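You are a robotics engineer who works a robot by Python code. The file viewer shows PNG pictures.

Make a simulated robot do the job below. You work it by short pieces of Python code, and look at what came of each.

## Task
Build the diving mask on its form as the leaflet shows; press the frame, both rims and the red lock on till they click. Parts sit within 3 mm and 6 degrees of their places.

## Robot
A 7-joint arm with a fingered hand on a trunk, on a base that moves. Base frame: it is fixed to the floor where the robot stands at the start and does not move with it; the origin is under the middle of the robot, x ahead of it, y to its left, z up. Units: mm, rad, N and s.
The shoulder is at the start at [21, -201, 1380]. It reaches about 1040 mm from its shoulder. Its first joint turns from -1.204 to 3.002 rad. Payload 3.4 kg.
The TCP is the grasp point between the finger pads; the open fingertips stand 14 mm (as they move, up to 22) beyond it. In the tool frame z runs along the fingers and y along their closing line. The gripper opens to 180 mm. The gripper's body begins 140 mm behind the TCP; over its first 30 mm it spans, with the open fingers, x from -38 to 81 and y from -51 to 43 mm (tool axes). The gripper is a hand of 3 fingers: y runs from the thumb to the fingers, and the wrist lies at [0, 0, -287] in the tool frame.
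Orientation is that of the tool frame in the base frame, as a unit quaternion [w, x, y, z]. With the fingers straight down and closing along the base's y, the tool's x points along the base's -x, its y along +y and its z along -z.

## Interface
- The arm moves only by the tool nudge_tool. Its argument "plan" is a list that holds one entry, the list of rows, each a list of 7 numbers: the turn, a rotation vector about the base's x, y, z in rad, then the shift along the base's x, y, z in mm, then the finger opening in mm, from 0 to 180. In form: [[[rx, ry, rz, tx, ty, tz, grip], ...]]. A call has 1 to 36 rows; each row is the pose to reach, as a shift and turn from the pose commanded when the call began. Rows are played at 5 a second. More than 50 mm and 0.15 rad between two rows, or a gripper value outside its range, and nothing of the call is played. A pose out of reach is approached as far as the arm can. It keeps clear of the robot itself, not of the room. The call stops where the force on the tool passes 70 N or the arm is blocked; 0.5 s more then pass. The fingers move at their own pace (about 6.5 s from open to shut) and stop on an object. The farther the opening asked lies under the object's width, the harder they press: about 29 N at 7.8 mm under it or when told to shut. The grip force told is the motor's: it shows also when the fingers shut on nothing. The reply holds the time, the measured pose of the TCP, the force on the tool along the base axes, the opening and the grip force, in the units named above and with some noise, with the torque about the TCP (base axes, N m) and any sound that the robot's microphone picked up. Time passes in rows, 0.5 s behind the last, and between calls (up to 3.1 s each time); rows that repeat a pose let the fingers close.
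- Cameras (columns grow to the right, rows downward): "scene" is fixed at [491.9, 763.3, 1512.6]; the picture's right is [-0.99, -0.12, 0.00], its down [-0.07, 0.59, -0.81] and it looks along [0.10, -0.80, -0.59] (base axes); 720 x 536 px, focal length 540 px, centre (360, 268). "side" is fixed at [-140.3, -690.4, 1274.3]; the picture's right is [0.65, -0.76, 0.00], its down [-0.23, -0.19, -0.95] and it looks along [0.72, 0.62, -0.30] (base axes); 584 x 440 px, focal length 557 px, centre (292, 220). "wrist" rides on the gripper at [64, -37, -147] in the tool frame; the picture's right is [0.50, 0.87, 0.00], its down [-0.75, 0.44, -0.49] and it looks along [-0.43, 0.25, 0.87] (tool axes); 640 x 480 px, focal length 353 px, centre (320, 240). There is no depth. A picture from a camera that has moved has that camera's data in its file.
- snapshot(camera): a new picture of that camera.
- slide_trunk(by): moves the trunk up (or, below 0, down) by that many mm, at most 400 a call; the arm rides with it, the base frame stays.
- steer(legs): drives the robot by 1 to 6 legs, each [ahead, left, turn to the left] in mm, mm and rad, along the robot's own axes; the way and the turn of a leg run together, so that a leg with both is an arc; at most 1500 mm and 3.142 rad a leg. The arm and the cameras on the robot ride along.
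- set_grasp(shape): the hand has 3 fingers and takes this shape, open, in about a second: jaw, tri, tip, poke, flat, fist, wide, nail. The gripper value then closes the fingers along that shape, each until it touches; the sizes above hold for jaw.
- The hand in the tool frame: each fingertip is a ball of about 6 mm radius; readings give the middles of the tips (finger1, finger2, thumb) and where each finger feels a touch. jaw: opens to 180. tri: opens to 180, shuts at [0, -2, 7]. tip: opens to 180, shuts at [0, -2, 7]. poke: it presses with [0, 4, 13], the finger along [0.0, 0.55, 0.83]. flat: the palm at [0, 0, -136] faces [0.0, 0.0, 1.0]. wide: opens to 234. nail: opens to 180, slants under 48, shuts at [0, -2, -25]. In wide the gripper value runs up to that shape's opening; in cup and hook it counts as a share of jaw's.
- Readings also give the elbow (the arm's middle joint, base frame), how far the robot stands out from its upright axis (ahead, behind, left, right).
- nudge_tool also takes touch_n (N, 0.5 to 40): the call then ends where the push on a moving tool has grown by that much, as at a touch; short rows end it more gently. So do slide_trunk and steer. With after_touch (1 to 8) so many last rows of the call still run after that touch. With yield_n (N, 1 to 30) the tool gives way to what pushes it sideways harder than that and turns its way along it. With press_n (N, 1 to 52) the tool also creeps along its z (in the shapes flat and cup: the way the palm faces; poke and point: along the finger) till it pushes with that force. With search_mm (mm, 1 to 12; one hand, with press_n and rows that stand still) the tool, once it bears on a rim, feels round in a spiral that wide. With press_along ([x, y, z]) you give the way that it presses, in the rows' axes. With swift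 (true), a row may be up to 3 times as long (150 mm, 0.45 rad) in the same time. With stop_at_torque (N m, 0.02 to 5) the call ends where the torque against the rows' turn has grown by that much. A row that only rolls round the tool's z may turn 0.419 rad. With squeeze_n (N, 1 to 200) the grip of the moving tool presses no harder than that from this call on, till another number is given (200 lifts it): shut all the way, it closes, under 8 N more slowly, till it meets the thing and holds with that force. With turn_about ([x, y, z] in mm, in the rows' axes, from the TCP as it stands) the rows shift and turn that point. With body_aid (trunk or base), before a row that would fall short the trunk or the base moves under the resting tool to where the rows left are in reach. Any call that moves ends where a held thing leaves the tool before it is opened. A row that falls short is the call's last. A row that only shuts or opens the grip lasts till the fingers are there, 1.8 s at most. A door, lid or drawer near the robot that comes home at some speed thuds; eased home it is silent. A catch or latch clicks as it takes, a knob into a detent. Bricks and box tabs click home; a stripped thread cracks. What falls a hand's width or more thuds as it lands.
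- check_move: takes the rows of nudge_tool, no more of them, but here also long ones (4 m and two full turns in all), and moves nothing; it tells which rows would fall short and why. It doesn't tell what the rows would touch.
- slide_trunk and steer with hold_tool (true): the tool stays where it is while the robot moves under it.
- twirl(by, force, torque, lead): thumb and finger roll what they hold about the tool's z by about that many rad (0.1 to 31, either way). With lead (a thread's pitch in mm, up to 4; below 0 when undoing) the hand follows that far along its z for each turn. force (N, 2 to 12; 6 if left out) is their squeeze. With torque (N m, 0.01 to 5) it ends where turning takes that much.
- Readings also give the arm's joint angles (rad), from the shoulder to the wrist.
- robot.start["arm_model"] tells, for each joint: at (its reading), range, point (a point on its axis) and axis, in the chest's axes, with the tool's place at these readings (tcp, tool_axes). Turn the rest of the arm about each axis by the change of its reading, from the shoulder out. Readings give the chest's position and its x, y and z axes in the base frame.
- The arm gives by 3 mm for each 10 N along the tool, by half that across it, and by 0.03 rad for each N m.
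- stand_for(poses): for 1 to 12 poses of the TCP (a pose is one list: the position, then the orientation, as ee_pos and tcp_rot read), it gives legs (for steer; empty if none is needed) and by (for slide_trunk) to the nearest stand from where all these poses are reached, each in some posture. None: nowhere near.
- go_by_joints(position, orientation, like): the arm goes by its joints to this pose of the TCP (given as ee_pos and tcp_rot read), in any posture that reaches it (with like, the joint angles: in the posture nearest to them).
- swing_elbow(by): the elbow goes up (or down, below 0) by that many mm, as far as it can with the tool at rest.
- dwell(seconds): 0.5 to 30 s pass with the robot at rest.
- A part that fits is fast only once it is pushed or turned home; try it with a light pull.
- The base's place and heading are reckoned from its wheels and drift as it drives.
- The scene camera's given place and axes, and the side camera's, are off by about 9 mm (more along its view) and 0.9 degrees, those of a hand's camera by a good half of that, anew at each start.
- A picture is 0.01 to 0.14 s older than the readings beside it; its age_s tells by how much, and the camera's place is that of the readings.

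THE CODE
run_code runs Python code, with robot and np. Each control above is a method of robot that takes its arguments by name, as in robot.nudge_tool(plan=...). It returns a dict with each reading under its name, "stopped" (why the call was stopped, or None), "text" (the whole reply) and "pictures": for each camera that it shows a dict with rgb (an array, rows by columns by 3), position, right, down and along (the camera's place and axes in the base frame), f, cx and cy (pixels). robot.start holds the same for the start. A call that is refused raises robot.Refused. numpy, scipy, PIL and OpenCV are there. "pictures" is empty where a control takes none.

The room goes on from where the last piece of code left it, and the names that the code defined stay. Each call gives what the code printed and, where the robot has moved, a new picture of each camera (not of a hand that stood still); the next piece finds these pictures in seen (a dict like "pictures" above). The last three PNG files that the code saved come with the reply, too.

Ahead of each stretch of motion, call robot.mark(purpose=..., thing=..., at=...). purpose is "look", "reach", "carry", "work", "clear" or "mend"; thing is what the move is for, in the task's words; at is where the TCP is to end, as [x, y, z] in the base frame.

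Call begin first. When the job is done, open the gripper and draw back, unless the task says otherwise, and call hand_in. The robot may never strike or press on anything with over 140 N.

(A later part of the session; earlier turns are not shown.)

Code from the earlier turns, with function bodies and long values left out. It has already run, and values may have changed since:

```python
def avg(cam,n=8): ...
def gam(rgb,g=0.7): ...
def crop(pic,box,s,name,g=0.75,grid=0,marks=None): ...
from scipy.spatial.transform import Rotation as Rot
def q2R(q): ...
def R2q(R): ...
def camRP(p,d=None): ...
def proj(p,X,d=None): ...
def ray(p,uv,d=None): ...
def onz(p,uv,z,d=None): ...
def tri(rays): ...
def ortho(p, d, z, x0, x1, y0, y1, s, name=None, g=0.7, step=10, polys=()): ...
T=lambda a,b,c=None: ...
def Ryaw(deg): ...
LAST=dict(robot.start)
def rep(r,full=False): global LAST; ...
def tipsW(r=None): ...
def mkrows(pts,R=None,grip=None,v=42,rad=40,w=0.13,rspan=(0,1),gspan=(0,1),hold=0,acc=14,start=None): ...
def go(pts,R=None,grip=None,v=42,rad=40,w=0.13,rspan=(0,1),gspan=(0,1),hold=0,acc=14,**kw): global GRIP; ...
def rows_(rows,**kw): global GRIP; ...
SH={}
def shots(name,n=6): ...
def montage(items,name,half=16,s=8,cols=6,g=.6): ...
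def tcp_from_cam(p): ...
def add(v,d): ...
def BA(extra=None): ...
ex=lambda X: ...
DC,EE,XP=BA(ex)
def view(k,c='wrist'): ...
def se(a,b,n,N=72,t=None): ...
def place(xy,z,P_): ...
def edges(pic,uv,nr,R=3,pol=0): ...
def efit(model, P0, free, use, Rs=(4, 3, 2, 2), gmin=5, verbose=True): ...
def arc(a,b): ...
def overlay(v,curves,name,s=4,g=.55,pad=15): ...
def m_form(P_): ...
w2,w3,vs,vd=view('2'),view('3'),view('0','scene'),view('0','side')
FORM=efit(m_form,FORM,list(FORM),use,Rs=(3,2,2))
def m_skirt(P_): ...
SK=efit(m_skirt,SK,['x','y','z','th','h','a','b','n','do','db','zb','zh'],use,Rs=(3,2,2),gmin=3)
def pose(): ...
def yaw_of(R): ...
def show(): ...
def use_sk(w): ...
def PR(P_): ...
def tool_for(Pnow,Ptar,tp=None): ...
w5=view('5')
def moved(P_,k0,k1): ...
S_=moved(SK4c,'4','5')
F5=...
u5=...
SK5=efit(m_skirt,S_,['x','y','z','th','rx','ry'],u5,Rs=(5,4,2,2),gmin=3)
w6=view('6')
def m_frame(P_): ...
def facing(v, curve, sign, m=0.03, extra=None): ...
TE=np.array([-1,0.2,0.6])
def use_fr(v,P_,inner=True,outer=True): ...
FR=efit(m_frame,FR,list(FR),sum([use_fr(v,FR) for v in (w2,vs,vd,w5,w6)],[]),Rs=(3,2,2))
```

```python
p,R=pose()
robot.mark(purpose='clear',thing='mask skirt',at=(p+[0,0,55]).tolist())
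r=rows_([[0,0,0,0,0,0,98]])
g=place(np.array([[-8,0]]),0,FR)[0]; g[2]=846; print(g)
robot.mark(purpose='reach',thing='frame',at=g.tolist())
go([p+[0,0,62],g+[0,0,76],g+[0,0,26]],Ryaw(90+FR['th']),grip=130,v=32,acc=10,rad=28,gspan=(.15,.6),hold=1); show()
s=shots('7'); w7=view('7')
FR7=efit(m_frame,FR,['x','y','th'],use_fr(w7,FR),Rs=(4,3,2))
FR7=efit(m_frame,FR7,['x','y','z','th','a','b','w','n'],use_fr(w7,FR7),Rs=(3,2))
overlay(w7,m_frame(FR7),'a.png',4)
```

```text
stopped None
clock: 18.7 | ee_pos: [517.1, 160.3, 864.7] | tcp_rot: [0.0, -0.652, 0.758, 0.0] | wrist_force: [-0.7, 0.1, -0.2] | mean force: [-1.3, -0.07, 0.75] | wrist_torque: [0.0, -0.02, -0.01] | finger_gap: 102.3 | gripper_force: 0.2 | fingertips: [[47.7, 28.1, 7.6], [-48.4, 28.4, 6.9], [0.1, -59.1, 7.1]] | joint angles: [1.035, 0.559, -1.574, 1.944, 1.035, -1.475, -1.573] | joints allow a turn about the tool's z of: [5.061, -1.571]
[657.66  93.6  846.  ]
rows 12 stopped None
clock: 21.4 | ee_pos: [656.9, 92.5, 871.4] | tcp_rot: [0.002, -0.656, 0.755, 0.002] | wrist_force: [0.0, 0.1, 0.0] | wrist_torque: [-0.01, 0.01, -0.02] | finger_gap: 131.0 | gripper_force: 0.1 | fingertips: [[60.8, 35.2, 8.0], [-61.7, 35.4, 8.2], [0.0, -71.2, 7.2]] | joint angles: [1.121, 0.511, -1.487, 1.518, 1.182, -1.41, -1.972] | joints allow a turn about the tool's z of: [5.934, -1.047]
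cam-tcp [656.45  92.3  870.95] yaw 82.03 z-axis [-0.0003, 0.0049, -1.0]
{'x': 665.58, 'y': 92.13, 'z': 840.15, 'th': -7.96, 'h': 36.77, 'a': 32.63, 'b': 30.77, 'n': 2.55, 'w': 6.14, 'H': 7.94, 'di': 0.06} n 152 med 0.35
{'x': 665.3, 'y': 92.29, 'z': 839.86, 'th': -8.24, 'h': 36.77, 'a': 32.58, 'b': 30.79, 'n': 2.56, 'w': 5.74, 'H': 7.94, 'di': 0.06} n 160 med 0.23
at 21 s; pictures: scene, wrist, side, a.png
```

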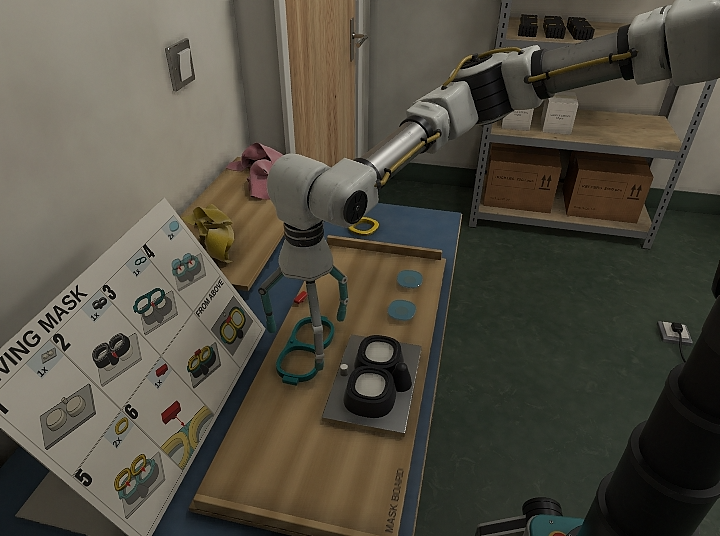

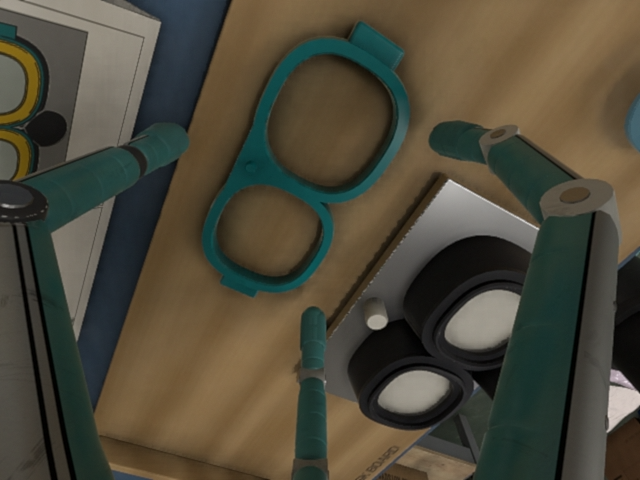

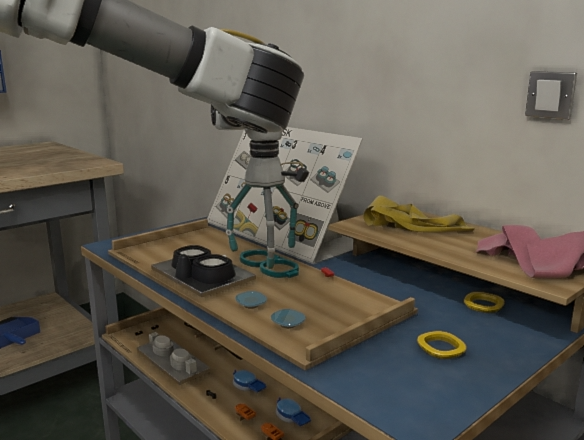

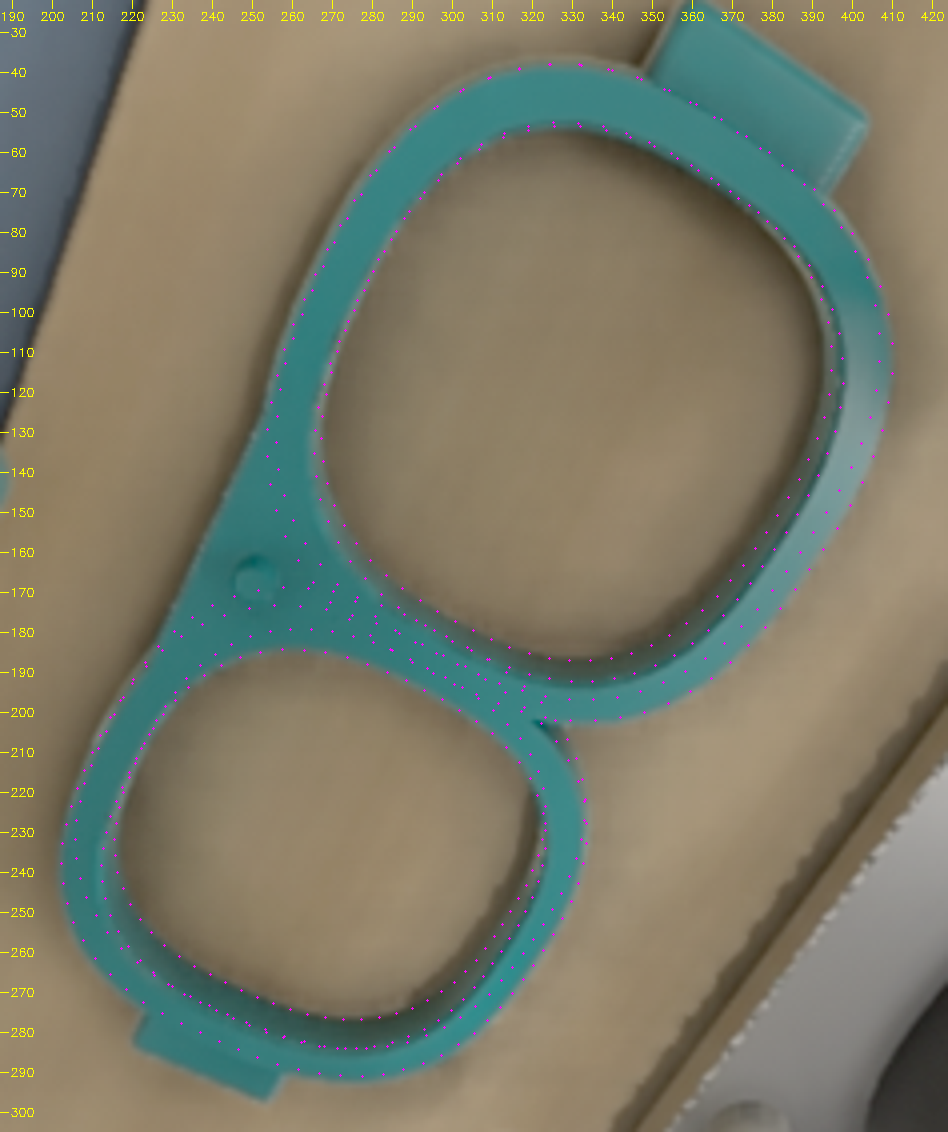

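```python
FR=FR7
g=place(np.array([[-11,0]]),0,FR)[0]; p,R=pose(); d=g-p
rv=Rot.from_matrix(Ryaw(90-8.1)@R.T).as_rotvec()
rows=[list(rv*min(1,k/14))+[d[0]*min(1,k/14),d[1]*min(1,k/14),-k,130] for k in (5,10,15,19,22,24,25.5,27,28.5,30,31)]+[list(rv)+[d[0],d[1],-30.2,130]]
r=rows_(rows,touch_n=3,after_touch=1); show(); print(tipsW())
```

```text
stopped None
clock: 24.4 | ee_pos: [655.8, 94.6, 845.2] | tcp_rot: [-0.001, -0.655, 0.756, -0.002] | wrist_force: [0.1, -0.9, 0.3] | wrist_torque: [0.01, -0.02, 0.03] | finger_gap: 129.9 | gripper_force: 0.0 | fingertips: [[61.6, 36.3, 7.0], [-61.9, 36.4, 7.4], [0.0, -71.2, 7.2]] | joint angles: [1.091, 0.489, -1.501, 1.475, 1.154, -1.377, -1.981] | joints allow a turn about the tool's z of: [5.934, -1.047] | a touch in row 10; it went on from row 12
cam-tcp [655.58  93.95 846.97] yaw 81.9 z-axis [-0.0005, -0.0006, -1.0]
[[611.1   38.77 838.39]
 [628.6  161.02 837.48]
 [726.28  84.43 838.12]]
at 24 s; pictures: scene, wrist, side
```

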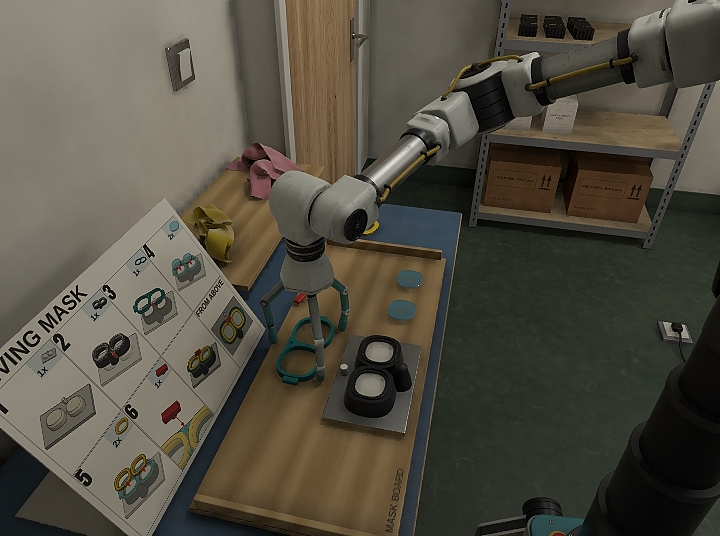

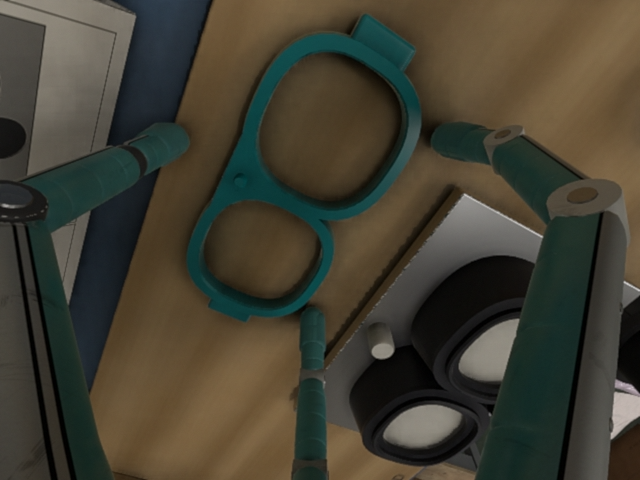

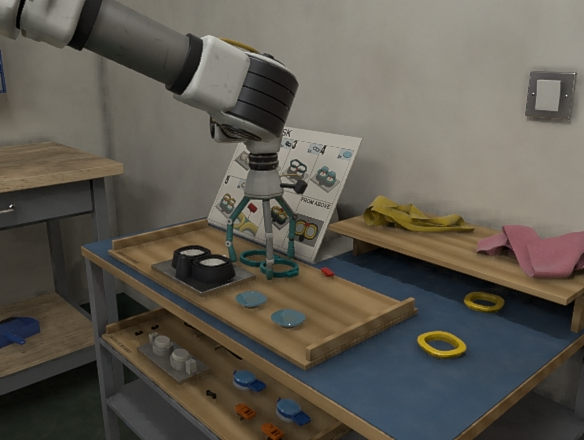

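```python
def pose():
    p,R=tcp_from_cam(robot.snapshot(camera='wrist')['pictures']['wrist']); R2=q2R(LAST['tcp_rot'])
    return (p+np.array(LAST['ee_pos']))/2,Rot.from_matrix([R,R2]).mean().as_matrix()
r=rows_([[0,0,0,0,0,-0.7,122]]+[[0,0,0,0,0,-0.7,84]]*3,squeeze_n=9); show()
s=shots('8'); w8=view('8')
FR8=efit(m_frame,{**FR,'x':FR['x']+2},['x','y','th'],use_fr(w8,FR),Rs=(8,6,4,3,2))
FR8=efit(m_frame,{**FR8,'rx':0,'ry':0},['x','y','z','th','rx','ry'],use_fr(w8,FR8),Rs=(3,2))
overlay(w8,m_frame(FR8),'a.png',3.5,pad=30)
```

```text
stopped None
clock: 26.6 | ee_pos: [656.6, 94.1, 847.1] | tcp_rot: [-0.001, -0.655, 0.756, -0.002] | wrist_force: [-0.5, 0.3, 1.8] | mean force: [-0.03, 0.25, 0.95] | wrist_torque: [0.0, 0.0, -0.01] | finger_gap: 89.2 | gripper_force: 9.4 | fingertips: [[41.6, 26.0, 7.7], [-43.1, 25.3, 7.7], [-0.6, -53.8, 6.6]] | touch: [[40.7, 21.8, 7.6], [-41.7, 22.1, 7.9], [-0.8, -50.3, 6.6]] | joint angles: [1.093, 0.487, -1.501, 1.471, 1.155, -1.379, -1.983] | joints allow a turn about the tool's z of: [5.934, -1.047]
cam-tcp [656.28  94.46 846.39] yaw 81.87 z-axis [0.0003, -0.0032, -1.0]
{'x': 670.18, 'y': 93.31, 'z': 839.86, 'th': -7.85, 'h': 36.77, 'a': 32.58, 'b': 30.79, 'n': 2.56, 'w': 5.74, 'H': 7.94, 'di': 0.06} n 152 med 0.59
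{'x': 670.02, 'y': 93.71, 'z': 839.05, 'th': -8.02, 'h': 36.77, 'a': 32.58, 'b': 30.79, 'n': 2.56, 'w': 5.74, 'H': 7.94, 'di': 0.06, 'rx': -0.25, 'ry': -0.55} n 149 med 0.29
at 27 s; pictures: scene, wrist, side, a.png
```

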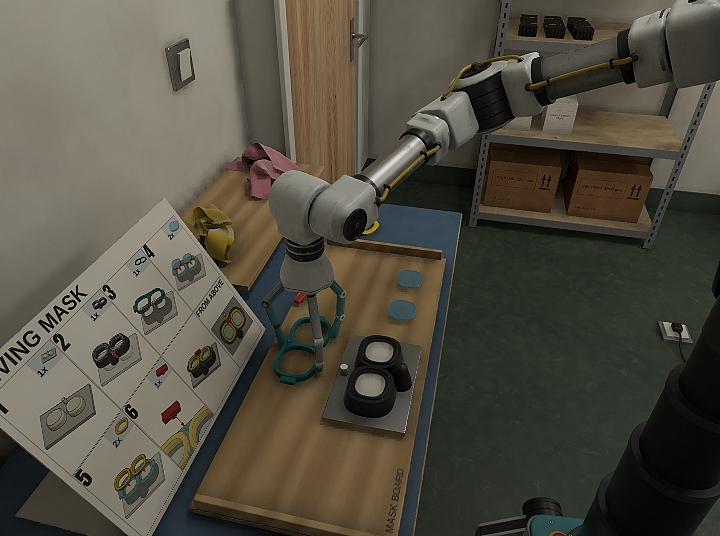

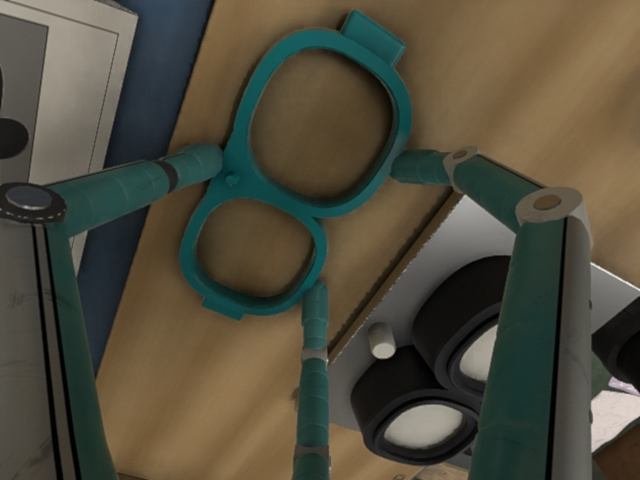

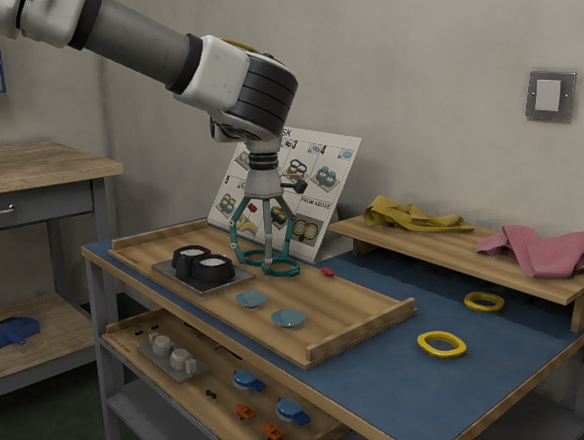

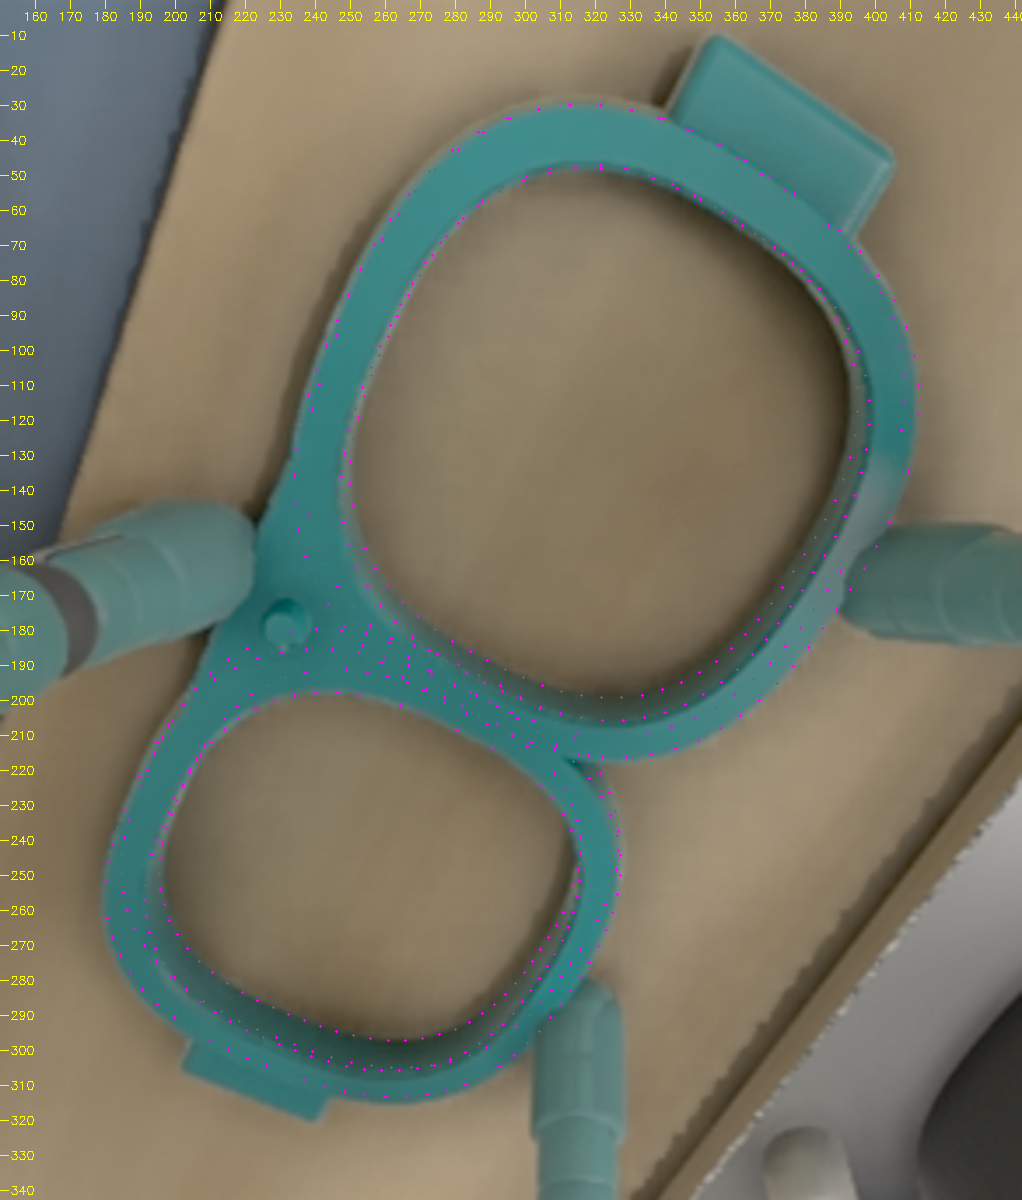

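```python
SKP={**SK,'x':537.3,'y':156.2,'z':868.5,'th':-6.1}
u=[]
for w in (w7,w8,view('7','scene')): u+=[(w,'holeR',-1,arc(60,200)),(w,'holeL',-1,arc(60,200))]
u+=[(w6,'holeR',-1,None),(w6,'holeL',-1,None)]
SKP=efit(m_skirt,SKP,['x','y','z','th'],u,Rs=(3,2,2))
tar=dict(x=537.3,y=156.2,z=876.5,th=-6.1)
pt,Rt=tool_for({**FR8,'rx':0,'ry':0},tar,tcp_from_cam(SH['8']['wrist'])); p,R=pose(); print(pt,yaw_of(Rt))
robot.mark(purpose='carry',thing='frame',at=pt.tolist())
go([p+[0,0,66],pt+[0,0,34],pt+[0,0,10]],Ryaw(yaw_of(Rt)),v=26,acc=8,rad=26,rspan=(.2,.8),hold=2); show()
s=shots('9'); w9=view('9')
F_=moved(FR8,'8','9')
crop(s['wrist'],(140,0,480,350),3.5,'a.png',g=.5,grid=20)
```

```text
{'x': 537.21, 'y': 155.16, 'z': 869.87, 'th': -5.94, 'h': 36.88, 'a': 24.73, 'b': 22.77, 'n': 2.56, 'zh': -1.03, 'do': 12.38, 'dl': 6.3, 'zl': 2.4, 'db': 18.16, 'zb': -26.7} n 208 med 0.42
[523.2  156.84 883.12] 83.8414548184017
rows 14 stopped None
clock: 29.4 | ee_pos: [520.8, 156.9, 893.7] | tcp_rot: [-0.001, -0.668, 0.744, -0.001] | wrist_force: [-0.8, 0.3, -0.3] | mean force: [-0.15, -0.73, -0.11] | wrist_torque: [-0.01, 0.0, 0.01] | finger_gap: 90.6 | gripper_force: 9.1 | fingertips: [[42.3, 24.6, 7.5], [-43.2, 24.5, 7.1], [0.2, -55.0, 7.4]] | touch: [[40.4, 19.9, 8.3], [-43.5, 20.7, 7.8], [0.1, -51.1, 7.0]] | joint angles: [1.047, 0.569, -1.515, 1.977, 1.072, -1.539, -1.623] | joints allow a turn about the tool's z of: [5.061, -1.396]
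cam-tcp [521.37 156.57 893.37] yaw 83.84 z-axis [-0.0008, -0.0022, -1.0]
at 29 s; pictures: scene, wrist, side, a.png
```

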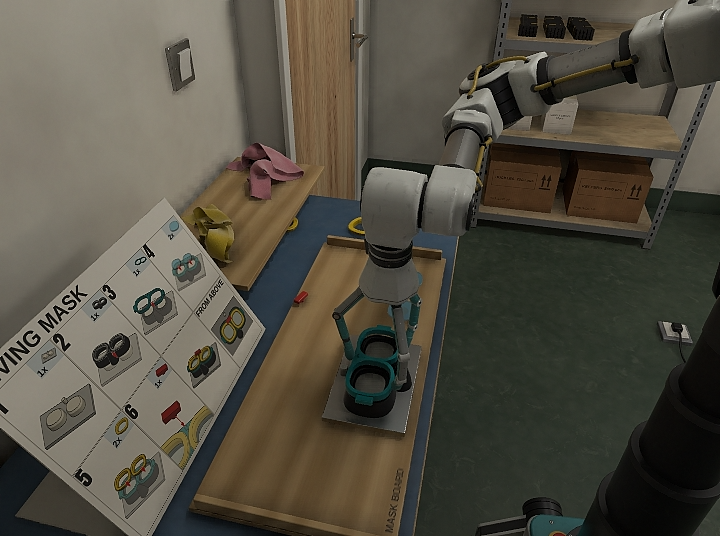

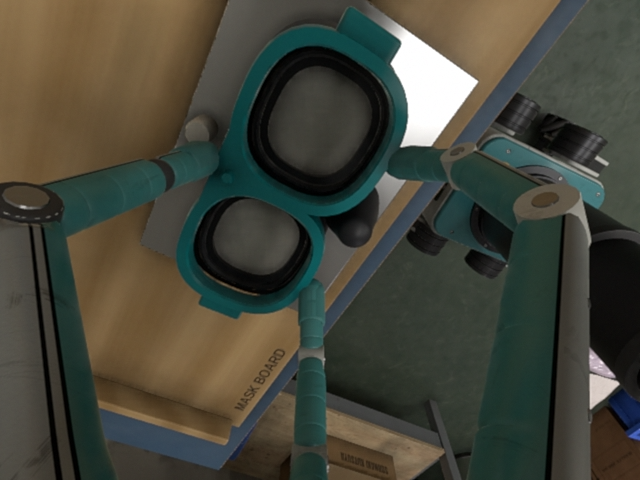

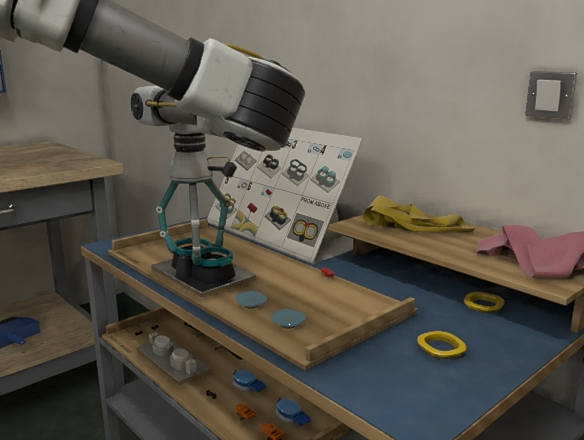

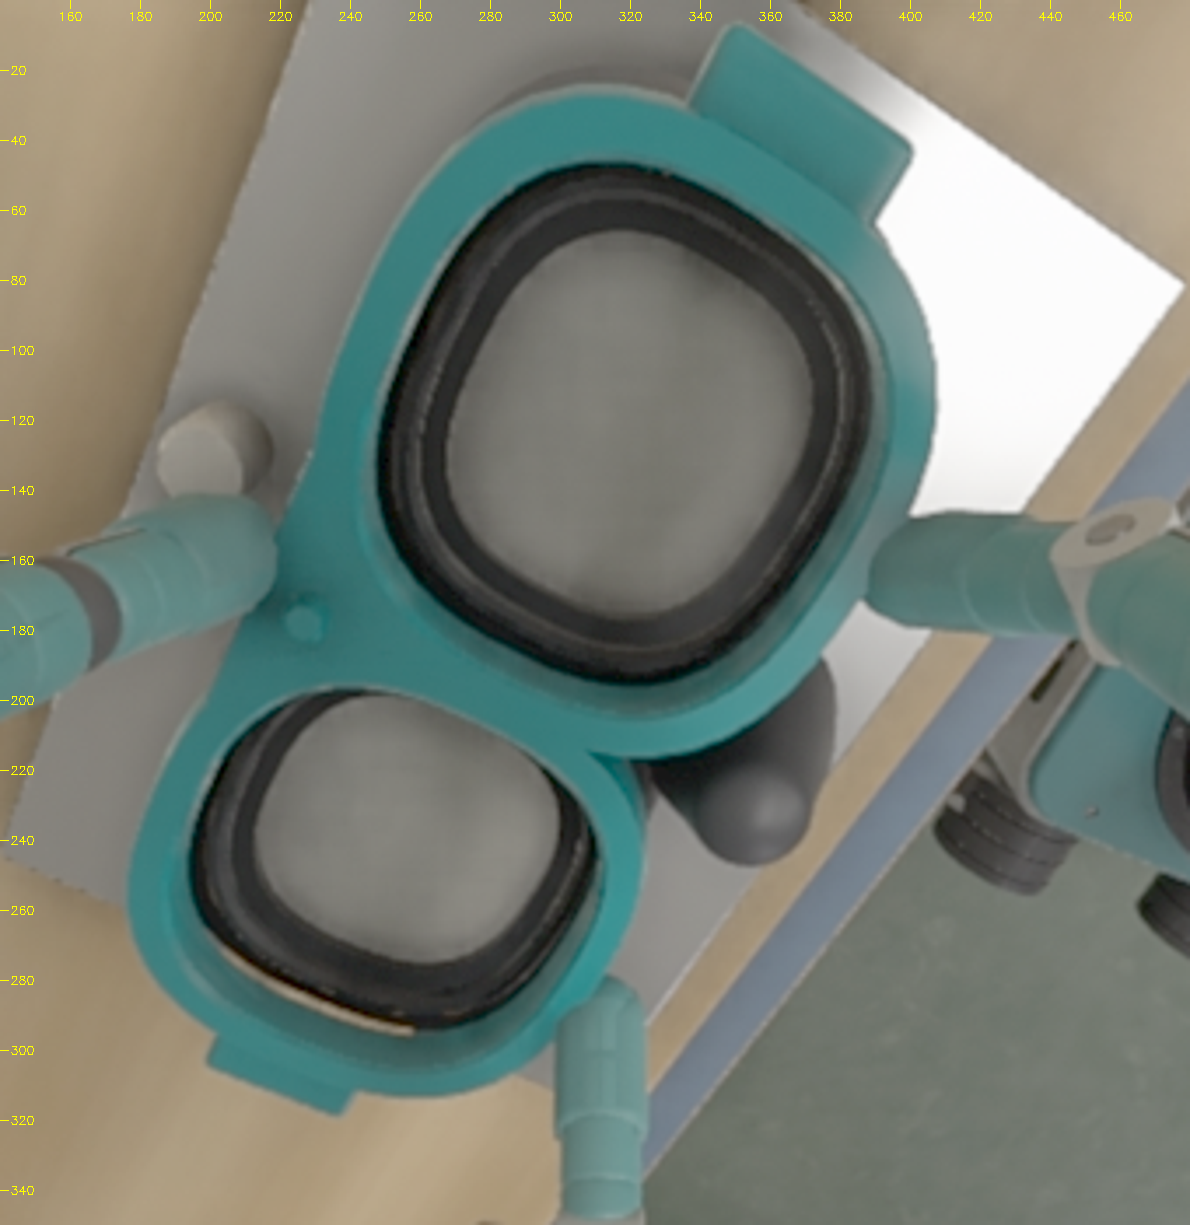

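```python
SK9=efit(m_skirt,{**SKP,'y':156.2},['x','y','z','th'],[(w9,'holeR',-1,None),(w9,'holeL',-1,arc(-40,200))],Rs=(4,3,2))
SK9b=efit(m_skirt,{**SKP,'y':156.2,'z':868.5},['x','y','a','b','th'],[(w9,'holeR',-1,None),(w9,'holeL',-1,arc(-40,200))],Rs=(4,3,2))
def use_fr2(v,P_): return [(a,b,np.array([.3,1,.6]),d) for a,b,c,d in use_fr(v,P_,outer=False)]+[(a,b,np.array([1,.2,0]),d) for a,b,c,d in use_fr(v,P_,inner=False)]
FR9=efit(m_frame,F_,['x','y','z','th'],use_fr2(w9,F_),Rs=(5,3,2))
FR9b=efit(m_frame,FR9,['x','y','z','th','rx','ry','a','b','w','H'],use_fr2(w9,F_),Rs=(3,2,2))
overlay(w9,list(m_frame(FR9b).values())+[m_skirt(SK9)['holeR'],m_skirt(SK9)['holeL']],'a.png',4)
print(onz(w9[0],(478.3,81.1),841.7,w9[1]))
```

```text
{'x': 537.42, 'y': 155.44, 'z': 870.19, 'th': -6.07, 'h': 36.88, 'a': 24.73, 'b': 22.77, 'n': 2.56, 'zh': -1.03, 'do': 12.38, 'dl': 6.3, 'zl': 2.4, 'db': 18.16, 'zb': -26.7} n 121 med 0.29
{'x': 537.17, 'y': 155.71, 'z': 868.5, 'th': -6.02, 'h': 36.88, 'a': 24.9, 'b': 23.12, 'n': 2.56, 'zh': -1.03, 'do': 12.38, 'dl': 6.3, 'zl': 2.4, 'db': 18.16, 'zb': -26.7} n 121 med 0.3
{'x': 535.79, 'y': 157.96, 'z': 882.3, 'th': -8.82, 'h': 36.77, 'a': 32.58, 'b': 30.79, 'n': 2.56, 'w': 5.74, 'H': 7.94, 'di': 0.06, 'rx': -0.19, 'ry': -0.5} n 125 med 0.44
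{'x': 535.62, 'y': 158.54, 'z': 879.61, 'th': -9.06, 'h': 36.77, 'a': 31.85, 'b': 31.02, 'n': 2.56, 'w': 6.44, 'H': 6.47, 'di': 0.06, 'rx': 0.24, 'ry': -0.5} n 129 med 0.43
[462.91  69.48 841.7 ]
at 29 s; pictures: a.png
```

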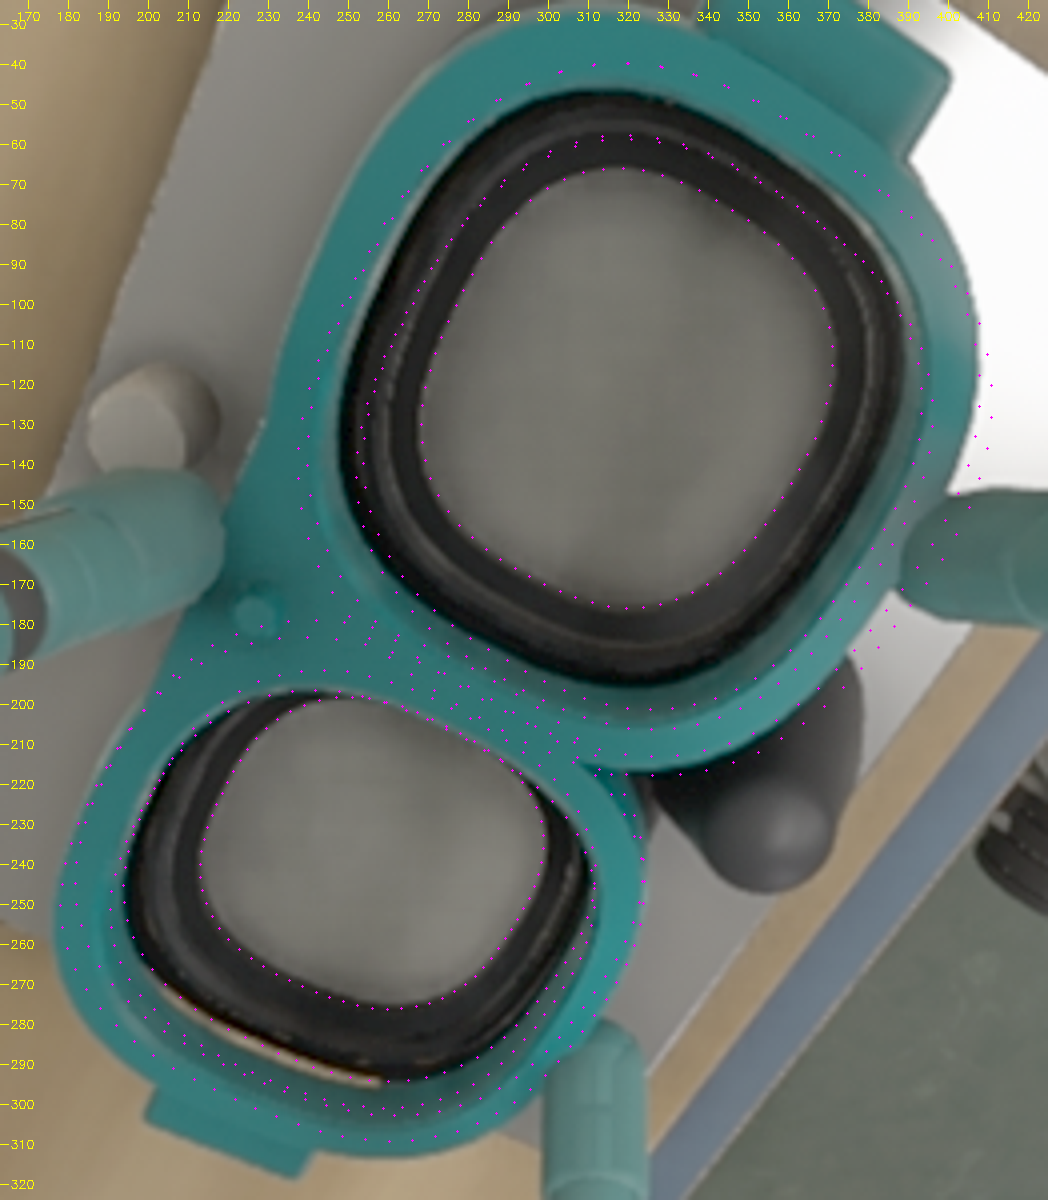

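```python
def efit(model,P0,free,use,Rs=(4,3,2,2),gmin=5,verbose=True):
    P_=dict(P0)
    for R in Rs:
        M=model(P_); C=[]
        for (pic,d),cn,pol,mk in use:
            uv=proj(pic,M[cn],d); tg=np.roll(uv,-1,0)-np.roll(uv,1,0); nr=np.c_[tg[:,1],-tg[:,0]]; nr/=np.linalg.norm(nr,axis=1)[:,None]
            if ((uv-uv.mean(0))*nr).sum()<0: nr=-nr
            e,g=edges(pic,uv,nr,R,pol); ok=g>gmin
            if mk is not None: ok&=mk(np.arange(len(uv))*360/len(uv),uv)
            if ok.any(): C.append((pic,d,cn,ok,e[ok],nr[ok]))
        def res(x):
            M=model({**P_,**dict(zip(free,x))}); return np.concatenate([((proj(pic,M[cn][ok],d)-e)*nr).sum(1) for pic,d,cn,ok,e,nr in C])
        x=np.array([P_.get(f,0) for f in free],float)
        for it in range(8):
            r0=res(x); J=np.array([(res(x+1e-3*e_)-r0)/1e-3 for e_ in np.eye(len(x))]).T
            sc_=max(.4,1.5*np.median(np.abs(r0))); w=1/(1+(r0/sc_)**2); Hh=J.T@(J*w[:,None])
            x=x-np.linalg.solve(Hh+0.05*np.eye(len(x)),J.T@(w*r0))
        P_.update(zip(free,x))
    if verbose: print({k:round(float(P_[k]),2) for k in dict.fromkeys(['x','y','z','th']+list(free))},'n',len(r0),'med',round(float(np.median(np.abs(r0))),2))
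    return P_
print({k:round(F_[k],2) for k in('x','y','z','th','rx','ry')})
FR9=efit(m_frame,F_,['x','y','z','th'],use_fr2(w9,F_),Rs=(5,3,2))
FR9b=efit(m_frame,FR9,['x','y','z','th','rx','ry','a','b','w','H'],use_fr2(w9,F_),Rs=(3,2,2))
SK9=efit(m_skirt,{**SKP,'y':156.2},['x','y','z','th','a','b'],[(w9,'holeR',-1,None),(w9,'holeL',-1,arc(-40,200))],Rs=(4,3,2))
overlay(w9,list(m_frame(FR9b).values())+[m_skirt(SK9)['holeR'],m_skirt(SK9)['holeL']],'a.png',4)
```

```text
{'x': np.float64(536.02), 'y': np.float64(155.61), 'z': np.float64(886.4), 'th': np.float64(-6.09), 'rx': np.float64(-0.19), 'ry': np.float64(-0.5)}
{'x': 537.82, 'y': 156.0, 'z': 883.57, 'th': -5.81} n 158 med 0.67
{'x': 537.99, 'y': 155.66, 'z': 886.63, 'th': -5.89, 'rx': 0.38, 'ry': -0.15, 'a': 32.51, 'b': 30.31, 'w': 6.02, 'H': 10.21} n 174 med 0.18
{'x': 537.06, 'y': 156.08, 'z': 867.32, 'th': -6.02, 'a': 25.21, 'b': 23.31} n 121 med 0.24
at 29 s; pictures: a.png
```

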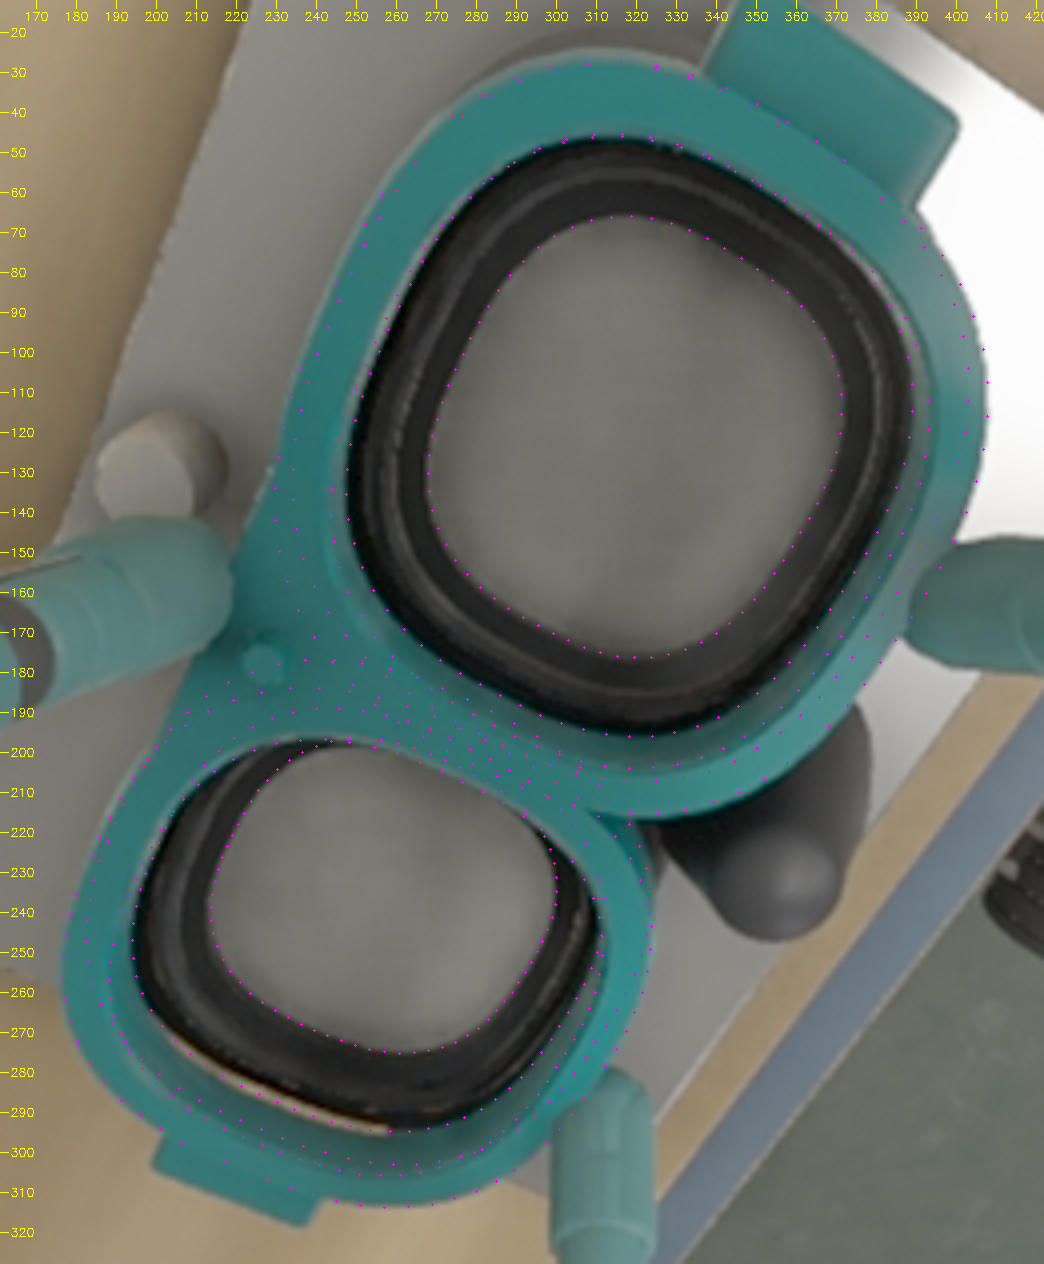

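```python
FRM={**FR9b,'rx':0,'ry':0}
r=rows_([[0,0,-0.002,-0.7,0.25,-d,84] for d in (1.5,3.5,5,6.5,8,9,10,11,12,13)],touch_n=6); show()
s=shots('10'); w=view('10')
F_=moved(FR9b,'9','10'); FR10=efit(m_frame,F_,['x','y','z','th','rx','ry'],use_fr2(w,F_),Rs=(4,3,2))
SK10=efit(m_skirt,SK9,['x','y','z','th'],[(w,'holeR',-1,None),(w,'holeL',-1,arc(-40,200))],Rs=(4,3,2))
```

```text
stopped stopped in row 9: the force on the tool changed by as much as was asked; the commanded pose now lies on the row's line, as far along as the tool got
clock: 31.6 | ee_pos: [521.3, 155.7, 887.4] | tcp_rot: [-0.001, -0.668, 0.744, 0.0] | wrist_force: [0.6, 0.5, 0.6] | wrist_torque: [-0.01, 0.02, 0.0] | finger_gap: 90.9 | gripper_force: 9.0 | fingertips: [[42.3, 24.6, 7.5], [-43.2, 24.5, 7.1], [0.2, -55.0, 7.4]] | touch: [[40.7, 20.0, 7.7], [-43.2, 20.4, 7.6], [-0.8, -52.3, 6.8]] | joint angles: [1.038, 0.567, -1.52, 1.969, 1.063, -1.531, -1.625] | joints allow a turn about the tool's z of: [5.061, -1.396] | heard: snap | stopped in row 9: the force on the tool changed by as much as was asked; the commanded pose now lies on the row's line, as far along as the tool got
cam-tcp [521.01 156.46 887.32] yaw 83.81 z-axis [-0.0021, -0.0017, -1.0]
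{'x': 537.14, 'y': 156.52, 'z': 881.82, 'th': -5.89, 'rx': 1.03, 'ry': 1.07} n 174 med 0.29
{'x': 537.02, 'y': 157.0, 'z': 867.66, 'th': -6.06} n 121 med 0.22
at 32 s; pictures: scene, wrist, side
```

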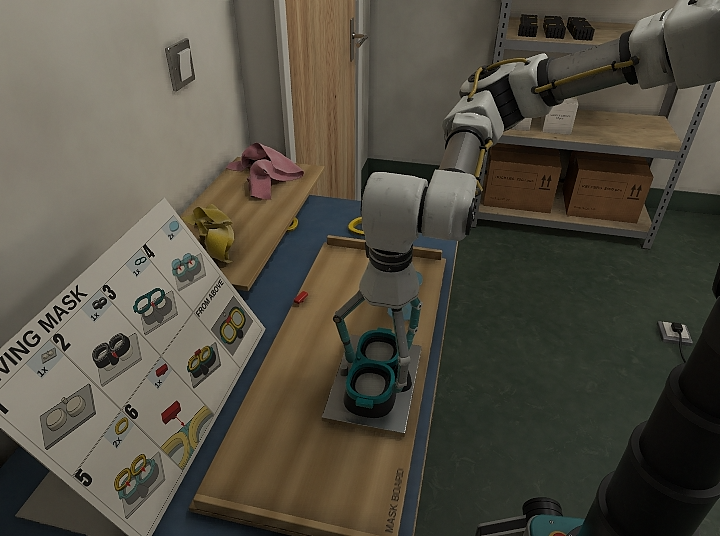

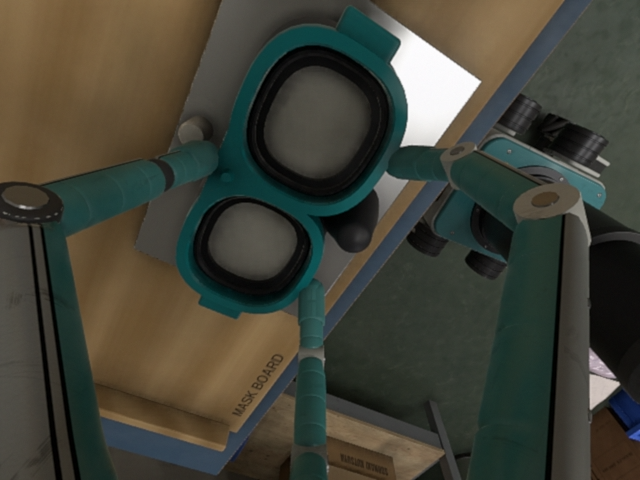

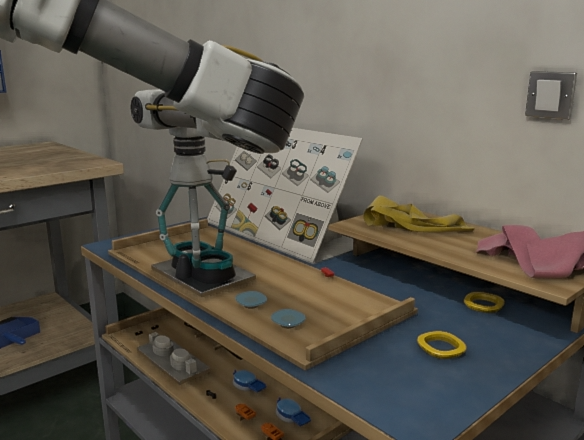

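```python
s=shots('10',10)
crop(s['side'],(160,225,250,295),14,'a.png',g=.5,grid=10)
crop(s['scene'],(330,320,420,425),12,'b.png',g=.5,grid=10)
crop(s['wrist'],(160,0,430,330),4,'c.png',g=.45,grid=10)
```

```text
at 32 s; pictures: a.png, b.png, c.png
```

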